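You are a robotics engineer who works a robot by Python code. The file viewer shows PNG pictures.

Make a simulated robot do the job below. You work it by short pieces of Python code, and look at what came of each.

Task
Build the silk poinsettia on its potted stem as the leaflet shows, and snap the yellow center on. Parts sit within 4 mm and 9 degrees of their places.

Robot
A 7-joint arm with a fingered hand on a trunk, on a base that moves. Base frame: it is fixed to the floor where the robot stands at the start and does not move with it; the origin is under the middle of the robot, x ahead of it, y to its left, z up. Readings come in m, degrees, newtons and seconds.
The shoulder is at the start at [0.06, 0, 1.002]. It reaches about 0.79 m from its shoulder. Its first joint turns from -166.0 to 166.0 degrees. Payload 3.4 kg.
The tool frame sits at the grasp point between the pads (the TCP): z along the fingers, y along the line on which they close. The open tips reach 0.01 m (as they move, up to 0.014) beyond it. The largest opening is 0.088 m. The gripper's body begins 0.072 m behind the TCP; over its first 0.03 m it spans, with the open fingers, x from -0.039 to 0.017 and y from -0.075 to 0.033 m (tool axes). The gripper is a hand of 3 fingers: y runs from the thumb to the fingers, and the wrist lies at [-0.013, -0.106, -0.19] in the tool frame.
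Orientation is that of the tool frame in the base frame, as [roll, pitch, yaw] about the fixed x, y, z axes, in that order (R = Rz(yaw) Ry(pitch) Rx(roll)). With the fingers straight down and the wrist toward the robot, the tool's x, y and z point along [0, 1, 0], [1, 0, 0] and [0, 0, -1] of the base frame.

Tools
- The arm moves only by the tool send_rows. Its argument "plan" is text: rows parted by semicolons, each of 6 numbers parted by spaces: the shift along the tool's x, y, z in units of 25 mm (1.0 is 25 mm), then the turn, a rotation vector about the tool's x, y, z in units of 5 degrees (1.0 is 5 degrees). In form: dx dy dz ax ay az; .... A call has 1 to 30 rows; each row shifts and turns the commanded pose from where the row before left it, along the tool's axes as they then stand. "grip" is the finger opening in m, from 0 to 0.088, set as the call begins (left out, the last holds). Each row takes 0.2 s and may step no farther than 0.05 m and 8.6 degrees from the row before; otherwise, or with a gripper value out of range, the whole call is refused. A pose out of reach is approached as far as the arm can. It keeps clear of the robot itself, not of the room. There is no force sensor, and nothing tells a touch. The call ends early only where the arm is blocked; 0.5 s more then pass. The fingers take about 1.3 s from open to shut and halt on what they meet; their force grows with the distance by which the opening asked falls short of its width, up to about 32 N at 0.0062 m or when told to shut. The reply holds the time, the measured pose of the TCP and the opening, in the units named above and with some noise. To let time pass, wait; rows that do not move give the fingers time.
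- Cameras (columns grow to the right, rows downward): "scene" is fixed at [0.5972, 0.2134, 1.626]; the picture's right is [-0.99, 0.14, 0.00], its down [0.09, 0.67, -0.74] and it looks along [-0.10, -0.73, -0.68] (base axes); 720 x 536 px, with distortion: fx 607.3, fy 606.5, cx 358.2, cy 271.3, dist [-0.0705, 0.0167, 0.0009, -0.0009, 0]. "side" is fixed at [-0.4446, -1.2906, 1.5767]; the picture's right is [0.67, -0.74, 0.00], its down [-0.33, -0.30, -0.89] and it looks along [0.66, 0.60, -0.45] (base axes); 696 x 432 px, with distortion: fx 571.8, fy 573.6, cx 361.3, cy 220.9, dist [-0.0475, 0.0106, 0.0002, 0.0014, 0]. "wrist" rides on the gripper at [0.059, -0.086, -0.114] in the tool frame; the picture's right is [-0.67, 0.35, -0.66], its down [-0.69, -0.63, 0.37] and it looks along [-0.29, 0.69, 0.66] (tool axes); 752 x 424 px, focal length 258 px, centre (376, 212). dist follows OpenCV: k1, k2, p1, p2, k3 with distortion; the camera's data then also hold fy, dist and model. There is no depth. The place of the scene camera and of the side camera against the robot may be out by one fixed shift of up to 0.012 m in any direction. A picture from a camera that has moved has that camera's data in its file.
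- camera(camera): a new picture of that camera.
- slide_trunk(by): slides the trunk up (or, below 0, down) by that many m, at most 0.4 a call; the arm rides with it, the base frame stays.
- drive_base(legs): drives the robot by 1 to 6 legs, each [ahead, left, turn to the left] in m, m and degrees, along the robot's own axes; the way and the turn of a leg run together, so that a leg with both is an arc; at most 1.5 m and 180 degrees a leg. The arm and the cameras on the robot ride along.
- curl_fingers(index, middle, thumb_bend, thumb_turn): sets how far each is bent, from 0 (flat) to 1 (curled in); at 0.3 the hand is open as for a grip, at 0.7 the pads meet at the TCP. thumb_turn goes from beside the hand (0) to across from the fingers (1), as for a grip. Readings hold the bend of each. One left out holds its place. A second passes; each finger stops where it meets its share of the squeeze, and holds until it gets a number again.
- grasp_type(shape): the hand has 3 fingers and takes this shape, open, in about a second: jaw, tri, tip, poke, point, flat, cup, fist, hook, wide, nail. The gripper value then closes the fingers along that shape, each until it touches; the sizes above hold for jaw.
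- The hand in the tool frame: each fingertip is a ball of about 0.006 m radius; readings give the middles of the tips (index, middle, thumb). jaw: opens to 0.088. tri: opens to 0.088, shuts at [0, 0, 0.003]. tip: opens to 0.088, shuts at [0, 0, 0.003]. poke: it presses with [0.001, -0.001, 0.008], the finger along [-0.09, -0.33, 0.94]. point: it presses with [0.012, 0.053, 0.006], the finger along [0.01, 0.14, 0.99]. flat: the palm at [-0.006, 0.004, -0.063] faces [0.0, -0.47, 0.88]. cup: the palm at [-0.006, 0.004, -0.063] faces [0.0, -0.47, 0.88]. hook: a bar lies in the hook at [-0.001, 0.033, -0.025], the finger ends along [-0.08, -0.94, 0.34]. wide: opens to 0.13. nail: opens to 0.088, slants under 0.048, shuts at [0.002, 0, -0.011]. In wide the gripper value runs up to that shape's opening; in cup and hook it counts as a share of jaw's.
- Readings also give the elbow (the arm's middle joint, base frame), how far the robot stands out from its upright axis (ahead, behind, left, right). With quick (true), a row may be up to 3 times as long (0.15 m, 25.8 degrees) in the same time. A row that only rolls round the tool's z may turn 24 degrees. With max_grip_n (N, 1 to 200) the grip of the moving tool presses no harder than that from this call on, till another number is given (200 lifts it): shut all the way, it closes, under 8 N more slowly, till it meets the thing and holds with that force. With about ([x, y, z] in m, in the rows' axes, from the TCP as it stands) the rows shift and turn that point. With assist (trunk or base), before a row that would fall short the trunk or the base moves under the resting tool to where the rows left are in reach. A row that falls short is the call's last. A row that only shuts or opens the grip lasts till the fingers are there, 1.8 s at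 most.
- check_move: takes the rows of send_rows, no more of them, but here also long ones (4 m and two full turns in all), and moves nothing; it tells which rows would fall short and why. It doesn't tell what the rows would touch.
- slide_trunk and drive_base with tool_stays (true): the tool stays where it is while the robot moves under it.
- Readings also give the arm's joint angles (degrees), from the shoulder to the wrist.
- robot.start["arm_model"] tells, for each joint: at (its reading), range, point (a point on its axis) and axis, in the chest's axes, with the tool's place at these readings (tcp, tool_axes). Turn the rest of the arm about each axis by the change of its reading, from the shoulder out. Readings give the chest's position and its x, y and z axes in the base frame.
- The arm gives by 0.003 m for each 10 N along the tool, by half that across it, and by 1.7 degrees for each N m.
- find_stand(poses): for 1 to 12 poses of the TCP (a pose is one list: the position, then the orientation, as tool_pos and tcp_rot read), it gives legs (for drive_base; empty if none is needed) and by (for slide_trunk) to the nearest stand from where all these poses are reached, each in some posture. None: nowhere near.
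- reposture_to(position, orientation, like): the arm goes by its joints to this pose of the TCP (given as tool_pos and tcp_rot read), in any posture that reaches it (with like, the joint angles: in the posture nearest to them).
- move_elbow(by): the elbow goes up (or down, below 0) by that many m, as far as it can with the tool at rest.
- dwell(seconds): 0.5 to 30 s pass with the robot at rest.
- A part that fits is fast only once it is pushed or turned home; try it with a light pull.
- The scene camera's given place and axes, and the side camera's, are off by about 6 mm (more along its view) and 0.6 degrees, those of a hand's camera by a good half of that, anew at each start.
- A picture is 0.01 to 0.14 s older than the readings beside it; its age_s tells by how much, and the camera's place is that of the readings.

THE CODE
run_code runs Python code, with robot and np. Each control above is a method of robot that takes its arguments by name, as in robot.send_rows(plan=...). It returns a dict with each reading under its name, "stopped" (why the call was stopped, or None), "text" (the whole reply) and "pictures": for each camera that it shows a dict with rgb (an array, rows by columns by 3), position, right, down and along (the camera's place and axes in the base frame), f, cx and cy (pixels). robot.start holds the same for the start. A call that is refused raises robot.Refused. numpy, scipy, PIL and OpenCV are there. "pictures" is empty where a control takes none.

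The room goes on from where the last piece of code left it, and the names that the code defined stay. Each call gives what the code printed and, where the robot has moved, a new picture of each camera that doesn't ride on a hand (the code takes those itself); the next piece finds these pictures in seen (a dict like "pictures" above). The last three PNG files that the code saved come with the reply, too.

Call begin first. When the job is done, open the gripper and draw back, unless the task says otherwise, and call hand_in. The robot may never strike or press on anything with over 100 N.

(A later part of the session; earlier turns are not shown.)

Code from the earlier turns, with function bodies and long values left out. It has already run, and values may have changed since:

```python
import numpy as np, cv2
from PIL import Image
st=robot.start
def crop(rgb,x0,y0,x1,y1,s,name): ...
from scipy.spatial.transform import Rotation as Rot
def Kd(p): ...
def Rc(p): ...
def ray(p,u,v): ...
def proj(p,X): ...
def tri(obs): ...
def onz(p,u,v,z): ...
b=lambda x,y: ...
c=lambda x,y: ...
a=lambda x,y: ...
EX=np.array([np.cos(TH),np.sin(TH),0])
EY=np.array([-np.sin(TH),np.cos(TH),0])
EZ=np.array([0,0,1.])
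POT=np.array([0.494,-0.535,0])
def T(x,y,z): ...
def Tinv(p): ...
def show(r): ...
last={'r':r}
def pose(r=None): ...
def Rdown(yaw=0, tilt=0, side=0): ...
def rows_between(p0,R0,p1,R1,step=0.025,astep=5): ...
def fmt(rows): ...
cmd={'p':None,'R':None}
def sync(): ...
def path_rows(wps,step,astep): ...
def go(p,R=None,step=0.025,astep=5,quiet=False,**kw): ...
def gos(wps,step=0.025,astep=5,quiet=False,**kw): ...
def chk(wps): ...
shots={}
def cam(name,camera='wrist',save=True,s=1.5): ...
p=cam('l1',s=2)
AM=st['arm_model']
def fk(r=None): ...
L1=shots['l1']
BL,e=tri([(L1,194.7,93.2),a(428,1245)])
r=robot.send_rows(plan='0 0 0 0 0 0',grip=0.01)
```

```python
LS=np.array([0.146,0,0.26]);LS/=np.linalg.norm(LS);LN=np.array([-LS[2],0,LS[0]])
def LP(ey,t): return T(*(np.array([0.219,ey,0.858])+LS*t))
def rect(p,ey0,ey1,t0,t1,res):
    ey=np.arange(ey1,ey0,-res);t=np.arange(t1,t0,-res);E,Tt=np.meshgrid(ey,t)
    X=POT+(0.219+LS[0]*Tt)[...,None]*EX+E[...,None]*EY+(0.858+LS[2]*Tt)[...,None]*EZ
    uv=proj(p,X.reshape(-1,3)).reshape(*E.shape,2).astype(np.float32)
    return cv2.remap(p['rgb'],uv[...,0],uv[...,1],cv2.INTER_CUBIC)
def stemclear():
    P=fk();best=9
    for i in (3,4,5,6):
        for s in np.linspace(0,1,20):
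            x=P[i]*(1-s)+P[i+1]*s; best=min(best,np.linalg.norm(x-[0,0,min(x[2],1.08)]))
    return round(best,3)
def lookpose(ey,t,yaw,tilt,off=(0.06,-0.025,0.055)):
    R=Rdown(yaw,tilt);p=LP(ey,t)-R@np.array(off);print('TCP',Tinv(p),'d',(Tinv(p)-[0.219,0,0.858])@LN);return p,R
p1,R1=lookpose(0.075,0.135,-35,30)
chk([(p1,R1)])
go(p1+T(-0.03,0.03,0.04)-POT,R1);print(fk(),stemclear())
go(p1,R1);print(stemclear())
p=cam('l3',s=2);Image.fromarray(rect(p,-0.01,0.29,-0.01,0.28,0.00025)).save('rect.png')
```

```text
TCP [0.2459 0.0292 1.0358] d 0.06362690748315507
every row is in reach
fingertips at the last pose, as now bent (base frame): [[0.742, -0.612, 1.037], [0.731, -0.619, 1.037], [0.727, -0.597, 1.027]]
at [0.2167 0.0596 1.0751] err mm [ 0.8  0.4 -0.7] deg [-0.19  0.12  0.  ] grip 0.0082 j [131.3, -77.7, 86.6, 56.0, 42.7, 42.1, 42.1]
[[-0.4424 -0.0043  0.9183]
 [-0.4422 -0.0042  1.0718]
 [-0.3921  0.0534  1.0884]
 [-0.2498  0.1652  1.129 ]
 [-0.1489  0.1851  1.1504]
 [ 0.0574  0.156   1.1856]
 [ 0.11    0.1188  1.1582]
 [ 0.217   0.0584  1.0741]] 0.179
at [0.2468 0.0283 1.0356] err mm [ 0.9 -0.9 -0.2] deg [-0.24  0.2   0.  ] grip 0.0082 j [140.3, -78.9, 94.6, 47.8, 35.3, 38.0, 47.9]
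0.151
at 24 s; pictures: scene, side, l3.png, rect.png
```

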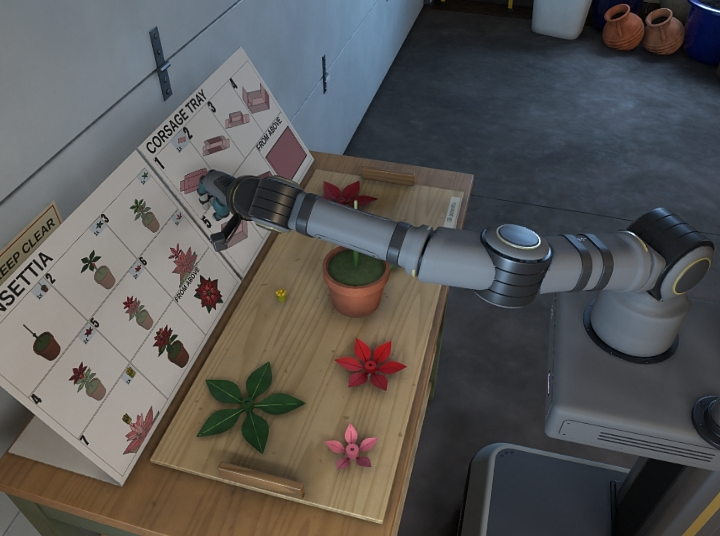

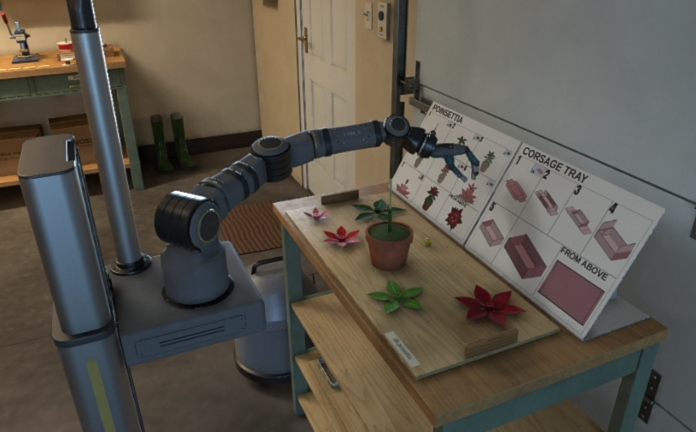

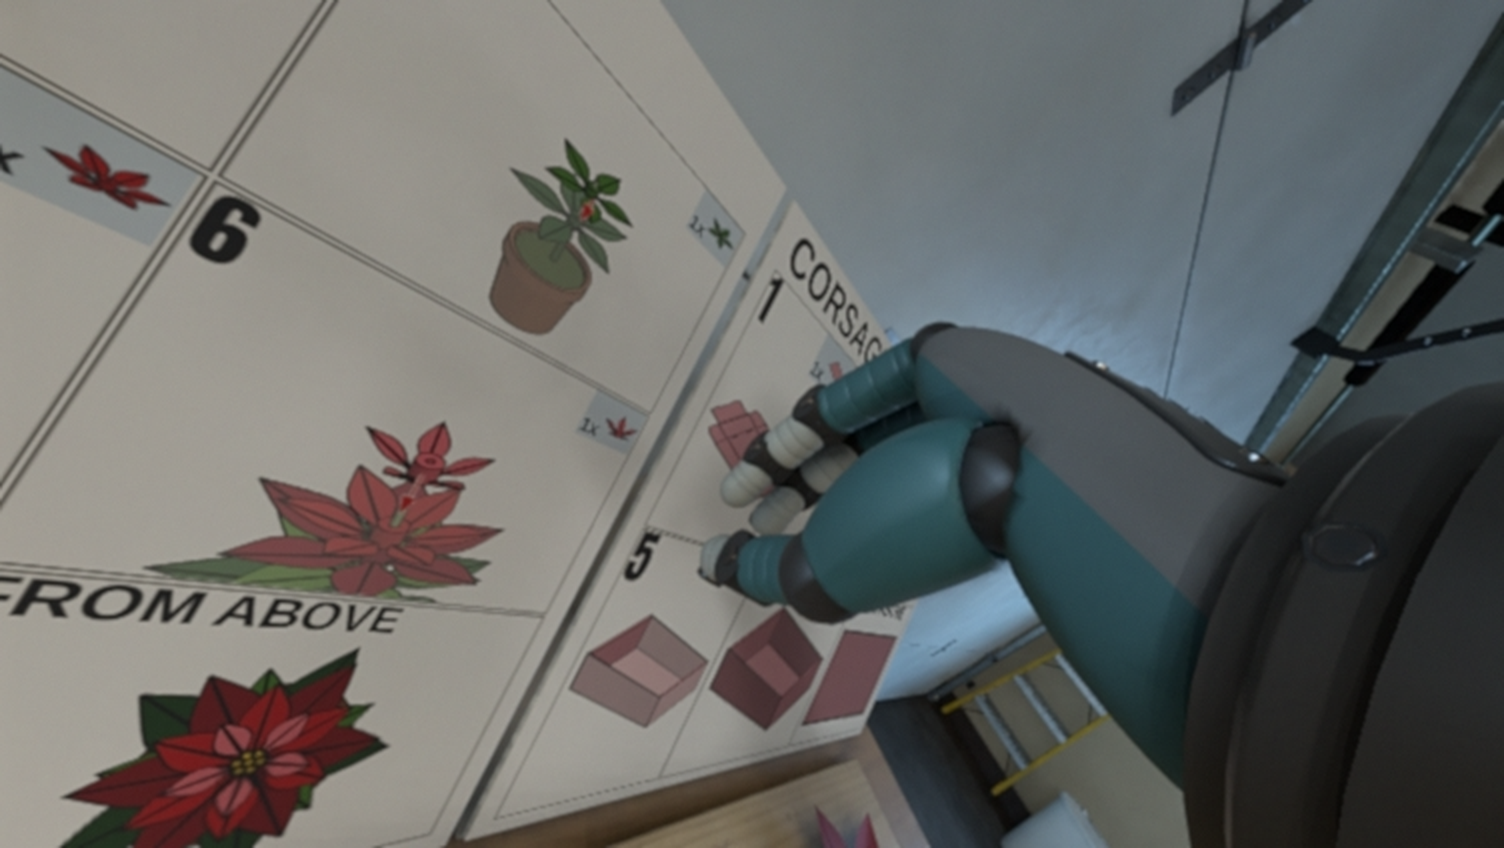

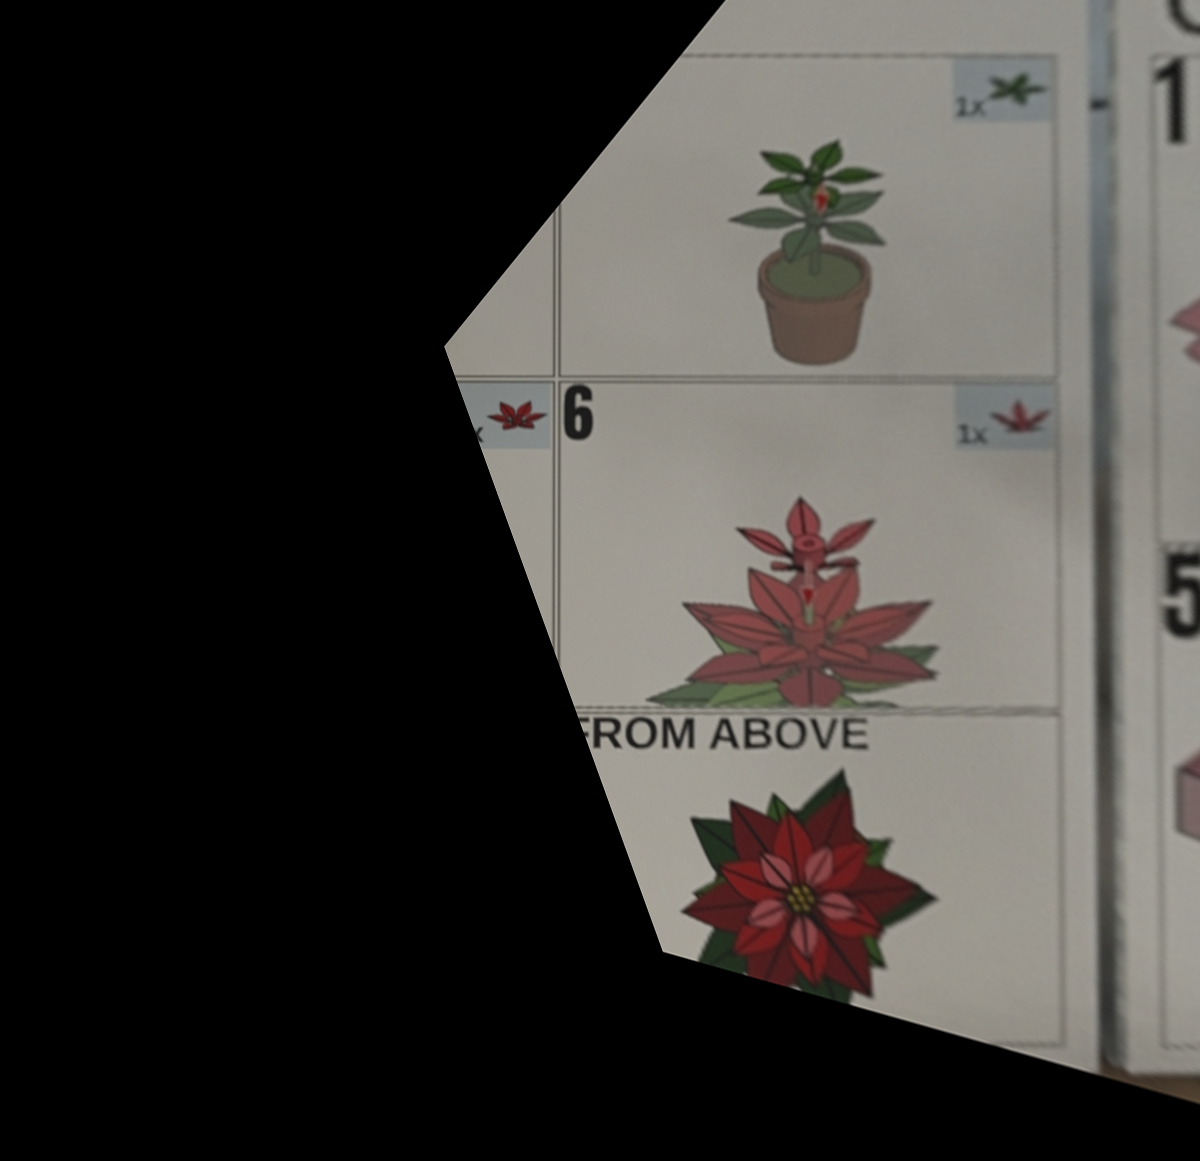

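```python
p1,R1=lookpose(0.08,0.088,-35,30)
go(p1,R1);print(stemclear(),fk())
ims=[]
for i in range(4):
    p=cam('l4',save=False);ims.append(rect(p,0.0,0.15,-0.005,0.10,0.000125).astype(float))
im=np.mean(ims,0);im=np.clip((im/255)**0.75*270,0,255).astype(np.uint8);Image.fromarray(im).save('top.png');topim=im
ims=[]
for i in range(4):
    p=cam('l4',save=False);ims.append(rect(p,0.0,0.15,0.08,0.26,0.00014).astype(float))
im=np.mean(ims,0);im=np.clip((im/255)**0.75*270,0,255).astype(np.uint8);Image.fromarray(im).save('rect.png')
```

```text
TCP [0.2229 0.0342 0.9949] d 0.06362690748315503
at [0.2255 0.0342 0.995 ] err mm [ 2.6 -0.   0.1] deg [-0.19  0.12  0.  ] grip 0.0082 j [132.4, -78.0, 101.1, 61.7, 26.8, 29.3, 52.7]
0.143 [[-0.4412 -0.0053  0.915 ]
 [-0.441  -0.0053  1.0685]
 [-0.3897  0.0515  1.0847]
 [-0.2444  0.1623  1.1159]
 [-0.14    0.1736  1.1185]
 [ 0.0662  0.1296  1.1041]
 [ 0.1189  0.0925  1.0767]
 [ 0.2262  0.0324  0.9928]]
at 25 s; pictures: scene, side, top.png, rect.png
```

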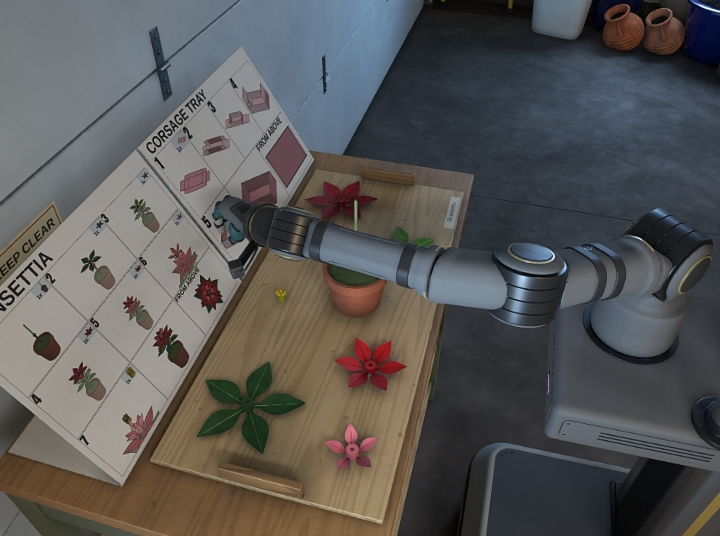

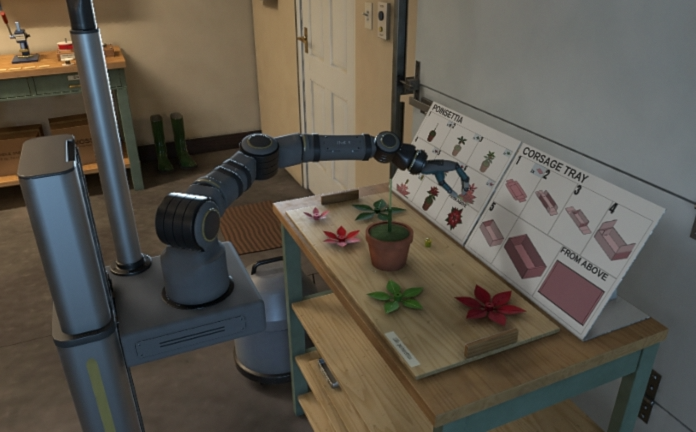

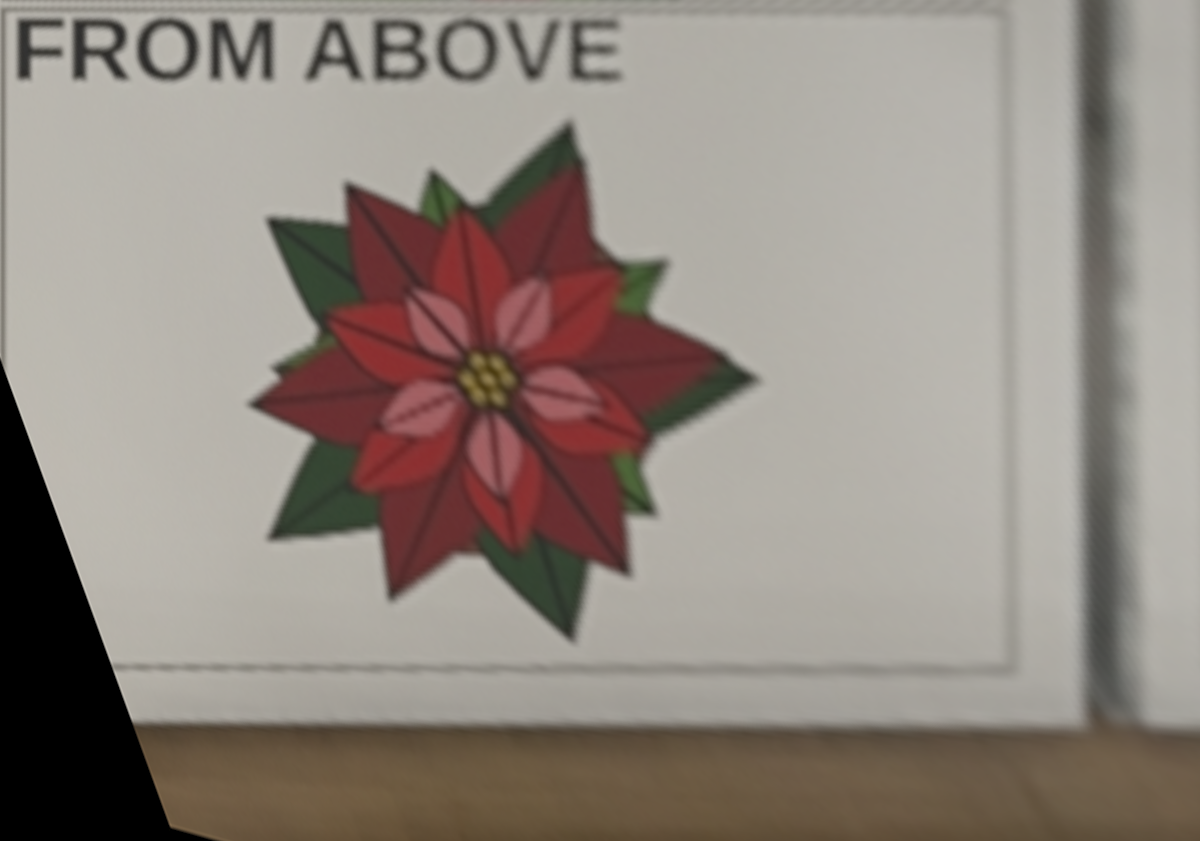

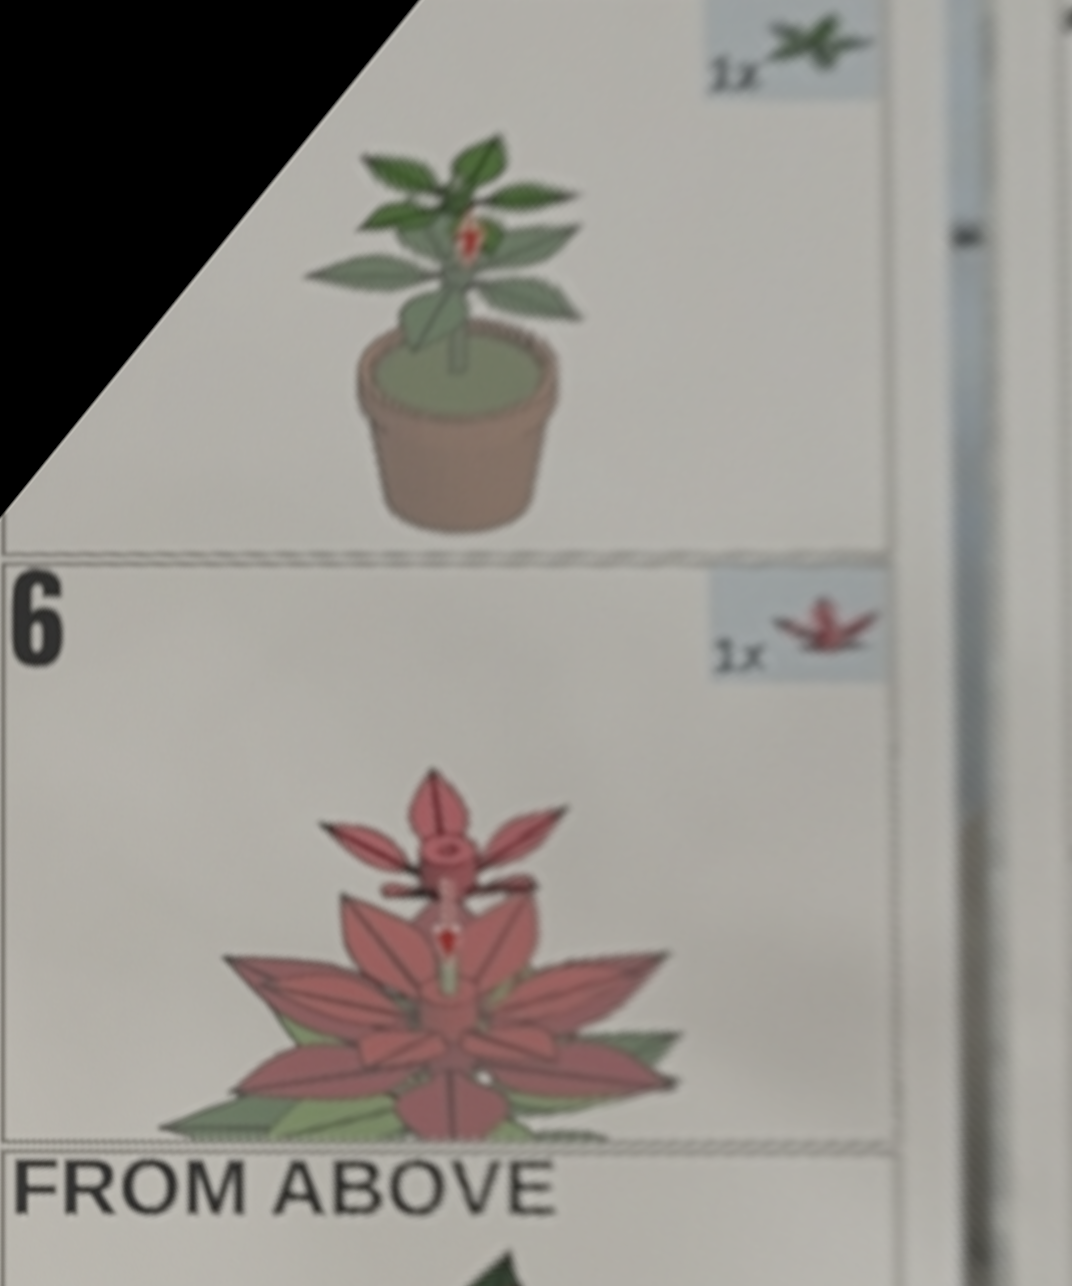

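```python
p1,R1=lookpose(0.21,0.12,-20,30,off=(0.06,-0.025,0.07))
gos([(T(0.19,0.08,1.04),Rdown(-30,30)),(p1,R1)]);print(stemclear())
p=cam('l5',save=False);Image.fromarray(np.clip((rect(p,0.13,0.30,-0.005,0.28,0.00022)/255)**0.75*270,0,255).astype(np.uint8)).save('r1.png')
p1,R1=lookpose(0.32,0.10,-10,35,off=(0.06,-0.025,0.085))
chk([(p1,R1)])
go(p1,R1)
p=cam('l6',save=False);Image.fromarray(np.clip((rect(p,0.26,0.43,-0.005,0.28,0.00022)/255)**0.75*270,0,255).astype(np.uint8)).save('r2.png')
```

```text
TCP [0.2447 0.1582 1.0358] d 0.0646331200969458
at [0.244  0.1587 1.0362] err mm [-0.7  0.5  0.4] deg [-0.36  0.34 -0.4 ] grip 0.0082 j [134.3, -75.4, 103.7, 43.1, 26.8, 34.6, 47.7]
0.215
TCP [0.2297 0.2658 1.0292] d 0.07447656250315658
every row is in reach
fingertips at the last pose, as now bent (base frame): [[0.823, -0.383, 1.031], [0.815, -0.395, 1.031], [0.804, -0.377, 1.019]]
at [0.23   0.265  1.0286] err mm [ 0.3 -0.8 -0.6] deg [-0.31  0.08 -0.1 ] grip 0.0082 j [128.3, -80.5, 99.7, 38.3, 26.4, 31.0, 53.4]
at 29 s; pictures: scene, side, r1.png, r2.png
```

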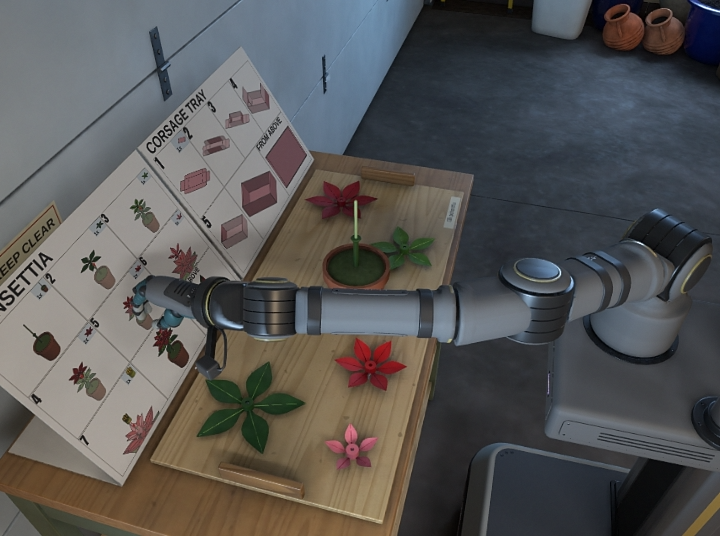

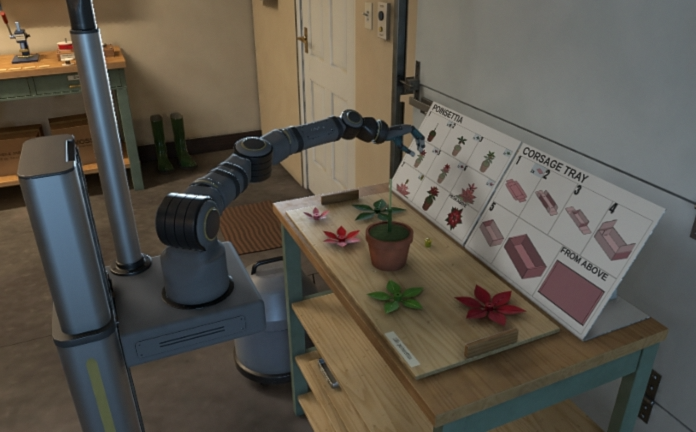

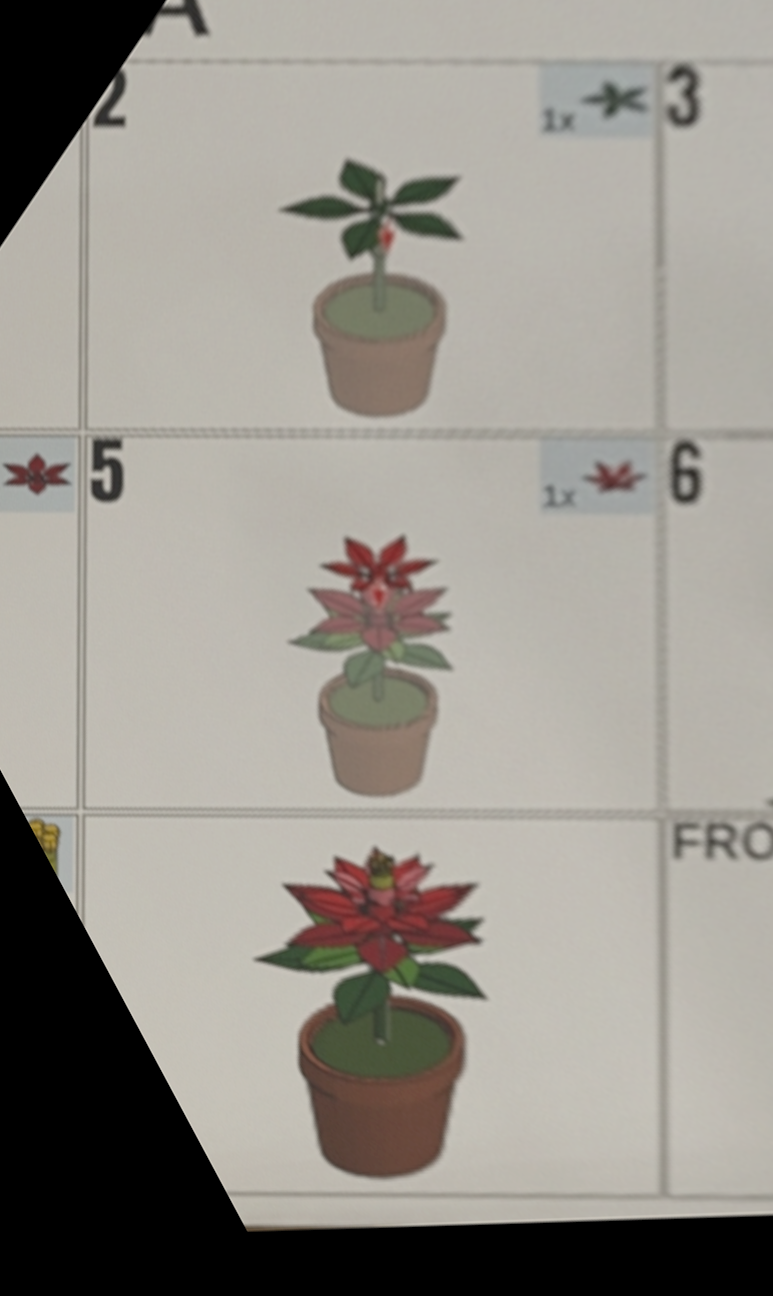

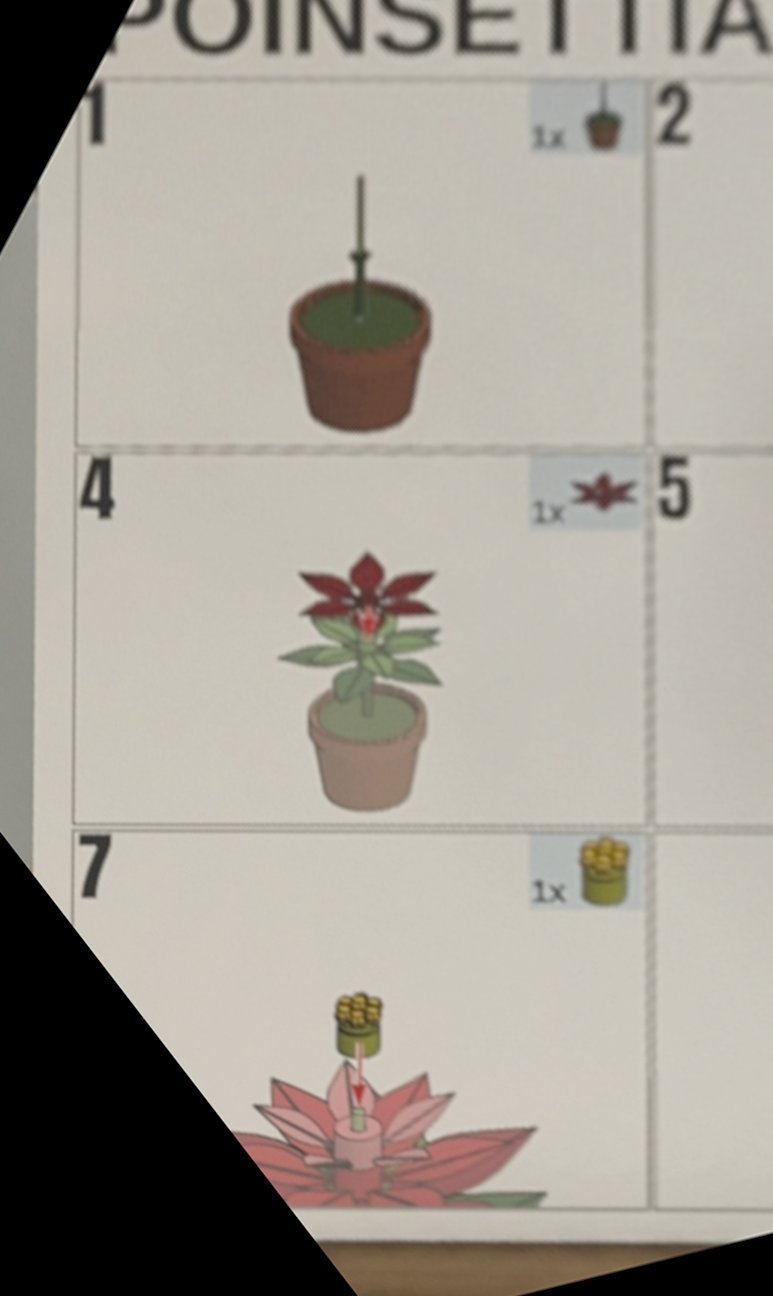

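```python
def zoom(p,X,half=40,s=8):
    u,v=proj(p,X)[0];M=np.array([[1/s,0,u-half],[0,1/s,v-half]])
    return cv2.warpAffine(p['rgb'],M,(2*half*s,2*half*s),flags=cv2.INTER_CUBIC|cv2.WARP_INVERSE_MAP)
def bright(im,g=0.6): return np.clip((im/255.)**g*255,0,255).astype(np.uint8)
def mont(ims,name,cols=3):
    h,w=ims[0].shape[:2];rows=(len(ims)+cols-1)//cols;M=np.zeros((rows*h,cols*w,3),np.uint8)
    for i,im in enumerate(ims): M[i//cols*h:i//cols*h+h,i%cols*w:i%cols*w+w]=im
    Image.fromarray(M).save(name)
DG=np.array([0.685,-0.3347,0.8767]);g=Tinv(DG);print(g)
go(T(0.1,0.26,1.0),Rdown(0,0),grip=0.04)
go(T(g[0],g[1],0.925),Rdown(0,0));cam('g0',s=2)
go(T(g[0],g[1],0.925),Rdown(40,0));cam('g1',save=False)
go(T(g[0],g[1],0.925),Rdown(-35,0));cam('g2',save=False);print(stemclear())
mont([bright(zoom(shots[k],DG,30,8)) for k in('g0','g1','g2')],'m.png')
```

```text
[0.0971 0.2592 0.8767]
at [0.1011 0.2592 0.9982] err mm [ 1.1 -0.8 -1.8] deg [-0.14  0.17 -0.3 ] grip 0.0386 j [122.2, -51.5, 127.8, 65.3, 28.7, 44.0, 16.7]
at [0.0979 0.2593 0.9224] err mm [ 0.8  0.1 -2.6] deg [-0.14  0.17 -0.3 ] grip 0.0386 j [120.6, -57.5, 128.7, 71.9, 35.4, 34.2, 14.0]
at [0.0985 0.2593 0.9229] err mm [ 1.4  0.1 -2.1] deg [-0.06  0.19 -0.3 ] grip 0.0386 j [131.2, -55.7, 133.1, 71.3, 72.7, 43.7, -57.0]
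at [0.0991 0.259  0.9222] err mm [ 2.  -0.2 -2.8] deg [-0.19  0.12 -0.1 ] grip 0.0386 j [119.4, -77.3, 105.9, 49.3, 39.5, 63.9, 57.2]
0.279
at 39 s; pictures: scene, side, g0.png, m.png
```

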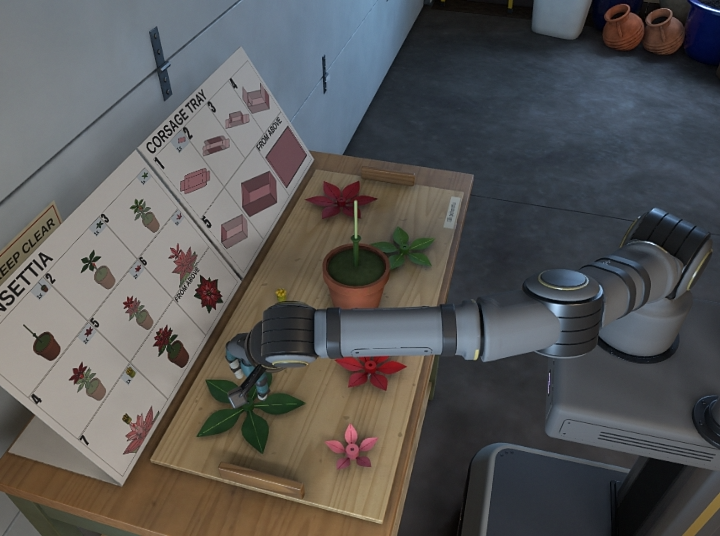

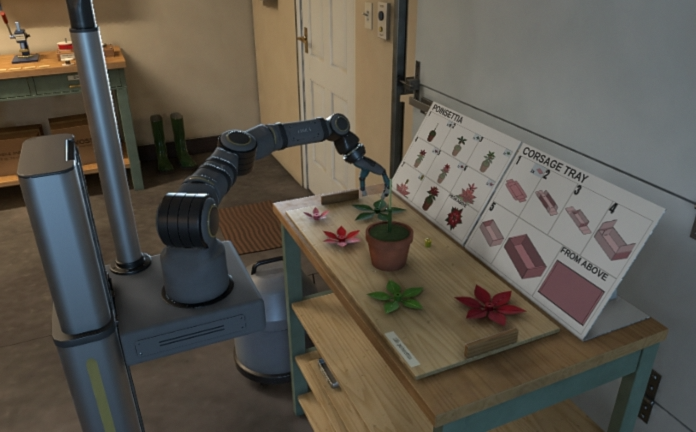

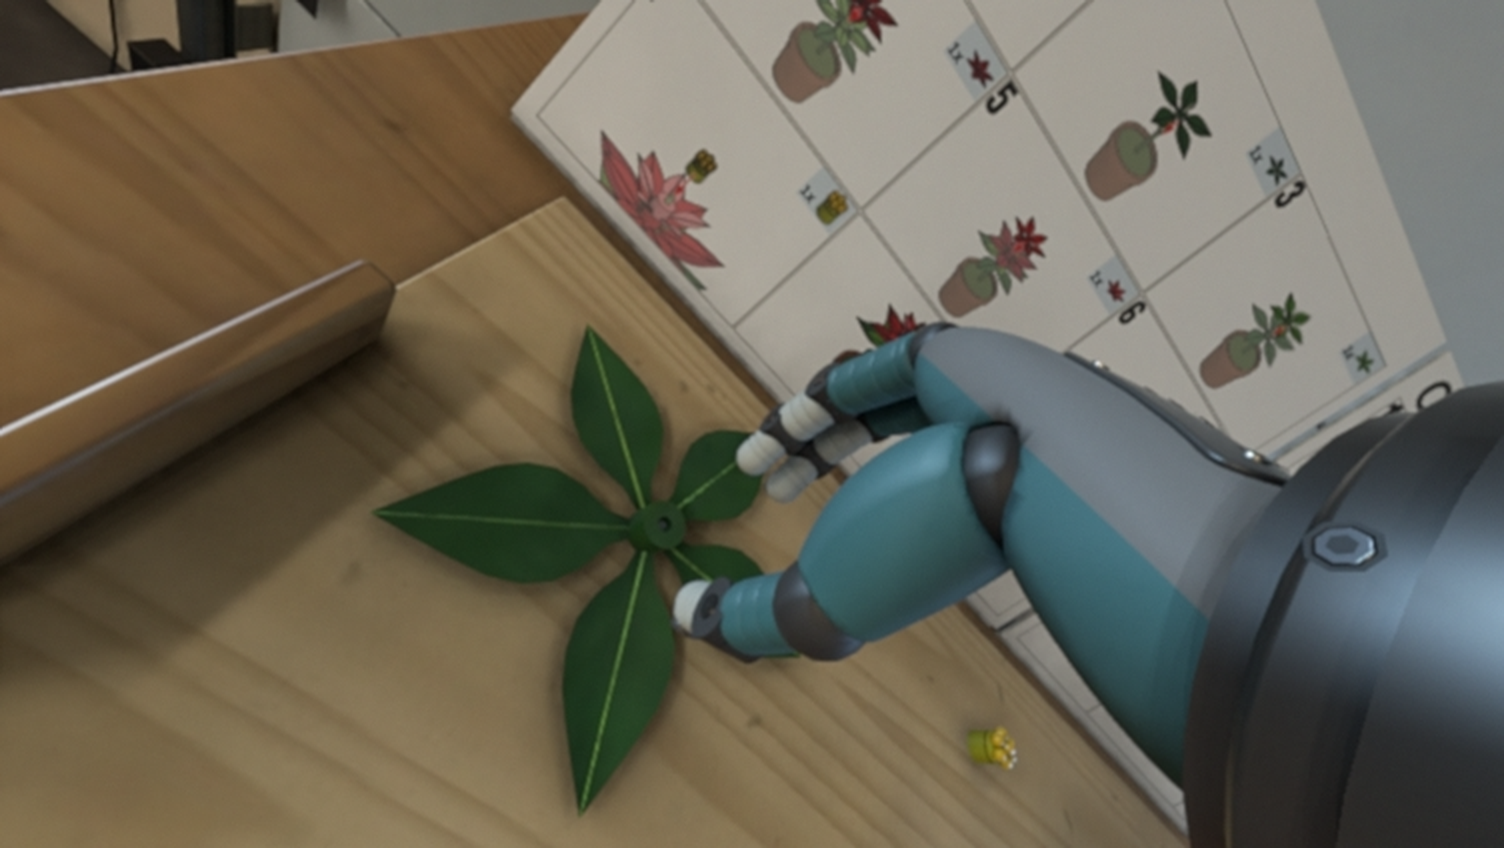

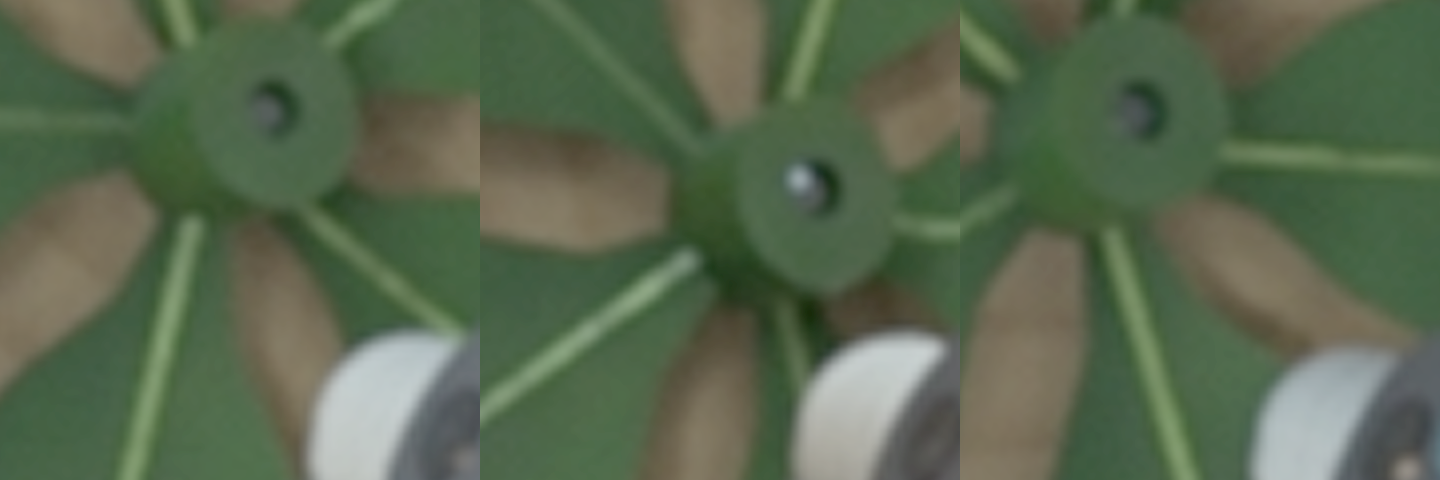

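```python
views=[(T(0.08,0.24,0.96),Rdown(-30,15,0)),(T(0.12,0.22,0.95),Rdown(10,0,20)),(T(0.06,0.24,0.97),Rdown(30,-10,-15)),(T(0.0,0.27,0.95),Rdown(0,0,0)),(T(-0.0755,0.297,0.93),Rdown(0,0)),(T(-0.0755,0.297,0.93),Rdown(-40,0)),(T(-0.062,0.16,0.95),Rdown(-30,0))]
for i,(p,R) in enumerate(views):
    go(p,R);robot.dwell(seconds=0.5);cam('c%d'%i,save=False);print(stemclear())
go(T(-0.062,0.18,1.13),Rdown(0,0),grip=0.06)
go(T(0,0,1.125),Rdown(0,0));robot.dwell(seconds=0.5);cam('s0',s=2)
mont([bright(zoom(shots['c4'],[0.5411,-0.2323,0.8803],60,5),0.8),bright(zoom(shots['c6'],[0.4938,-0.3764,0.8813],60,5),0.8)],'m.png',2)
```

```text
at [0.0804 0.2398 0.9577] err mm [ 0.4 -0.2 -2.3] deg [-0.04  0.22 -0.3 ] grip 0.0386 j [101.7, -73.3, 102.5, 74.7, 28.7, 45.8, 56.9]
0.252
at [0.1219 0.2204 0.949 ] err mm [ 1.9  0.4 -1. ] deg [-0.39  0.09 -0.2 ] grip 0.0386 j [143.2, -46.9, 146.8, 76.2, 65.3, 34.6, -29.0]
0.138
at [0.0622 0.2417 0.9674] err mm [ 2.2  1.7 -2.6] deg [-0.31  0.06 -0.23] grip 0.0386 j [114.3, -54.0, 118.2, 74.2, 44.3, 47.5, -26.4]
0.243
at [0.0008 0.2702 0.9481] err mm [ 0.8  0.2 -1.9] deg [-0.13 -0.05 -0.2 ] grip 0.0386 j [91.9, -54.4, 107.3, 96.5, 51.0, 35.2, 5.7]
0.263
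at [-0.0734  0.2987  0.9285] err mm [ 2.1  1.7 -1.5] deg [-0.22 -0.01 -0.2 ] grip 0.0386 j [74.2, -56.6, 102.4, 108.1, 52.0, 33.5, 12.7]
0.304
at [-0.0754  0.2981  0.9283] err mm [ 0.1  1.1 -1.7] deg [-0.22 -0.   -0.1 ] grip 0.0386 j [79.9, -70.2, 99.8, 88.6, 35.8, 62.6, 66.1]
0.305
at [-0.0613  0.1608  0.9486] err mm [ 0.7  0.8 -1.4] deg [-0.3 -0.1  0. ] grip 0.0386 j [76.6, -53.2, 94.7, 117.6, 34.6, 37.8, 37.8]
0.169
at [-0.0627  0.1829  1.1285] err mm [-0.7  2.9 -1.5] deg [-0.45 -0.03 -0.1 ] grip 0.0621 j [59.0, -29.3, 70.6, 103.9, 21.1, 50.4, 10.2]
at [0.0001 0.0022 1.1247] err mm [ 0.1  2.2 -0.3] deg [-0.28  0.12  0.  ] grip 0.0621 j [69.3, -5.6, 64.6, 101.9, 9.3, 43.7, -7.4]
at 61 s; pictures: scene, side, s0.png, m.png
```

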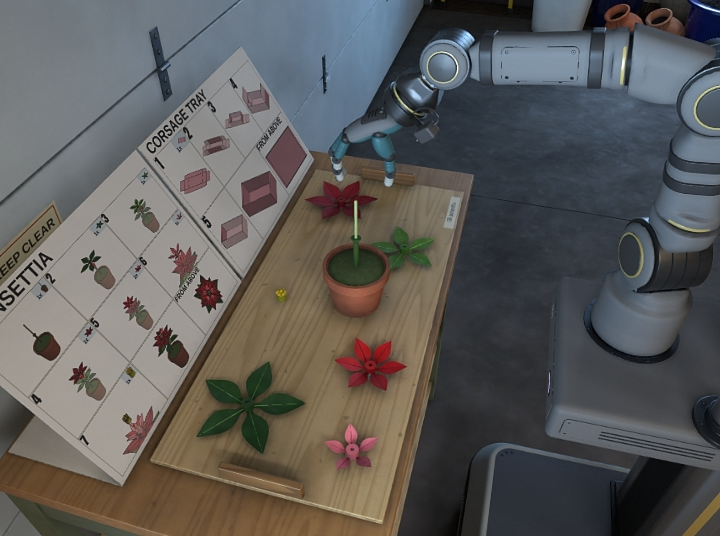

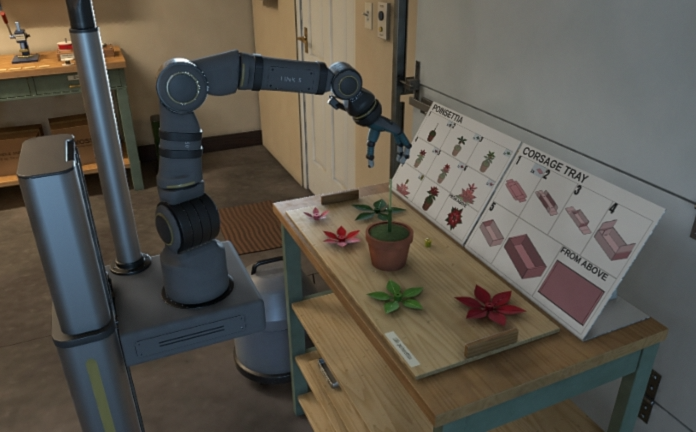

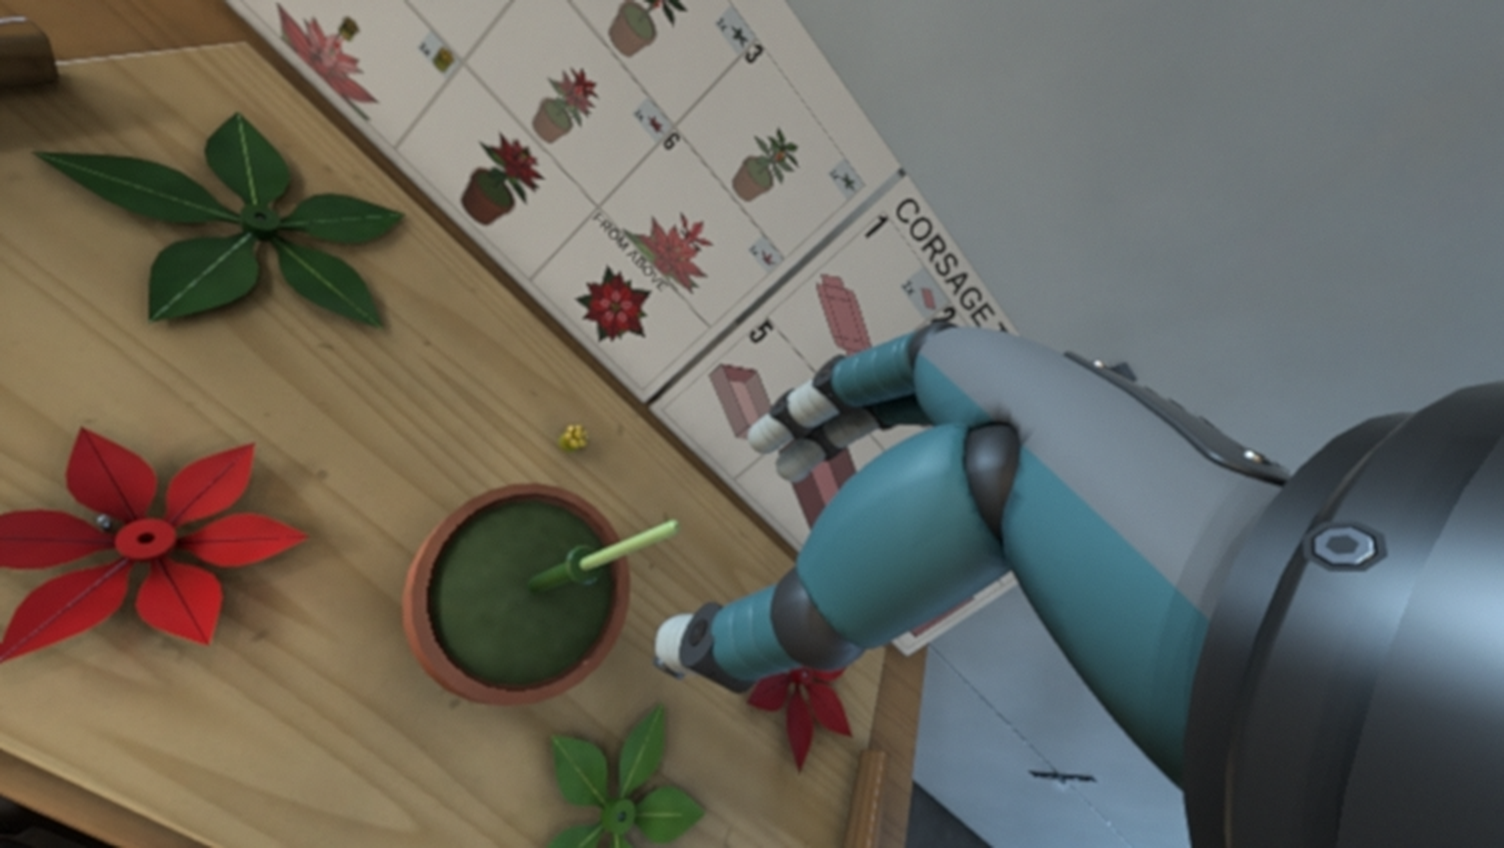

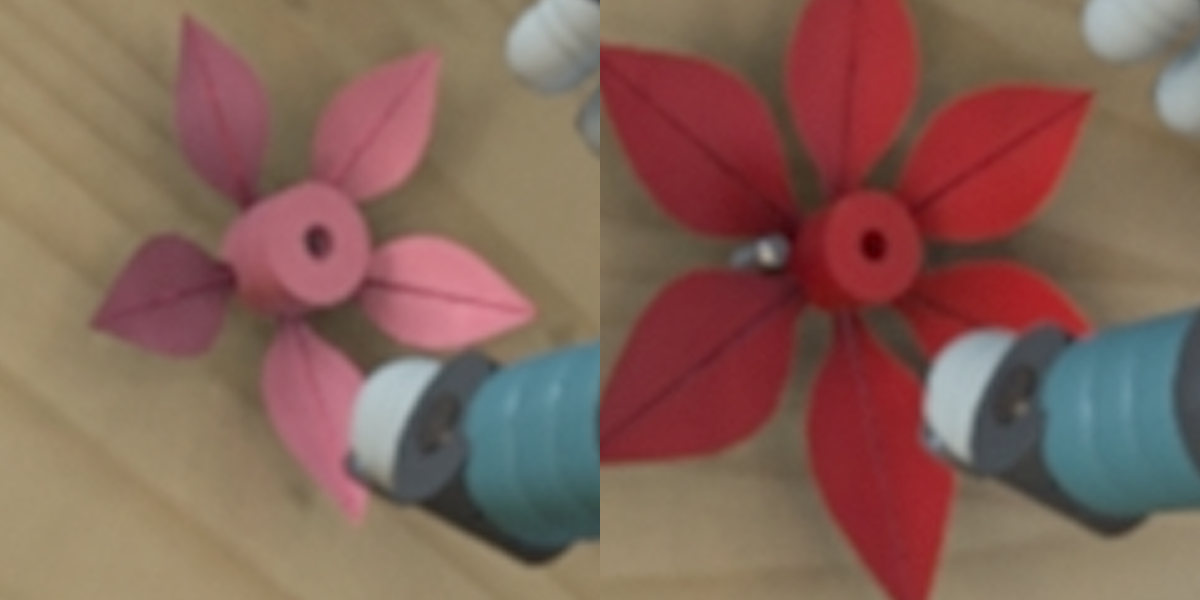

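```python
def settle():
    last['r']=robot.dwell(seconds=0.5)
views=[(T(0,0,1.115),Rdown(45,0)),(T(0,0,1.115),Rdown(-45,0)),(T(0.05,-0.03,1.11),Rdown(-10,10)),(T(0.0,0.0,1.115),Rdown(0,25)),(T(0.0,0.0,1.115),Rdown(0,0,-20)),(T(0.0,0.0,1.10),Rdown(0,0))]
for i,(p,R) in enumerate(views):
    go(p,R);settle();cam('s%d'%(i+1),save=False)
mont([zoom(shots['s%d'%i],T(0,0,1.08),25,8) for i in range(7)],'m.png',4)
```

```text
at [0.0012 0.001  1.1135] err mm [ 1.2  1.  -1.5] deg [-0.59 -0.13 -0.4 ] grip 0.0621 j [66.9, 16.7, 65.5, 91.6, 14.4, 56.8, -55.6]
at [0.0005 0.0017 1.1147] err mm [ 0.5  1.7 -0.3] deg [-0.15 -0.17 -0.3 ] grip 0.0621 j [97.7, -26.0, 90.7, 96.3, 0.7, 55.2, 45.0]
at [ 0.0493 -0.0294  1.1099] err mm [-0.7  0.6 -0.1] deg [-0.44  0.05 -0.4 ] grip 0.0621 j [114.8, -7.7, 108.2, 103.1, 3.2, 27.5, 5.2]
at [0.0005 0.0017 1.1143] err mm [ 0.5  1.7 -0.7] deg [-0.2  0.3 -0.4] grip 0.0621 j [133.9, 20.2, 139.2, 127.6, -72.3, 13.7, 63.6]
at [0.0019 0.0018 1.1166] err mm [1.9 1.8 1.6] deg [-0.35 -0.05 -0.03] grip 0.0621 j [105.5, 1.3, 116.1, 103.3, -33.7, 46.4, 20.7]
at [0.0014 0.0013 1.0996] err mm [ 1.4  1.3 -0.4] deg [-0.18  0.08 -0.1 ] grip 0.0621 j [101.4, 6.1, 103.7, 105.6, -10.5, 39.2, 6.7]
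at 77 s; pictures: scene, side, m.png
```

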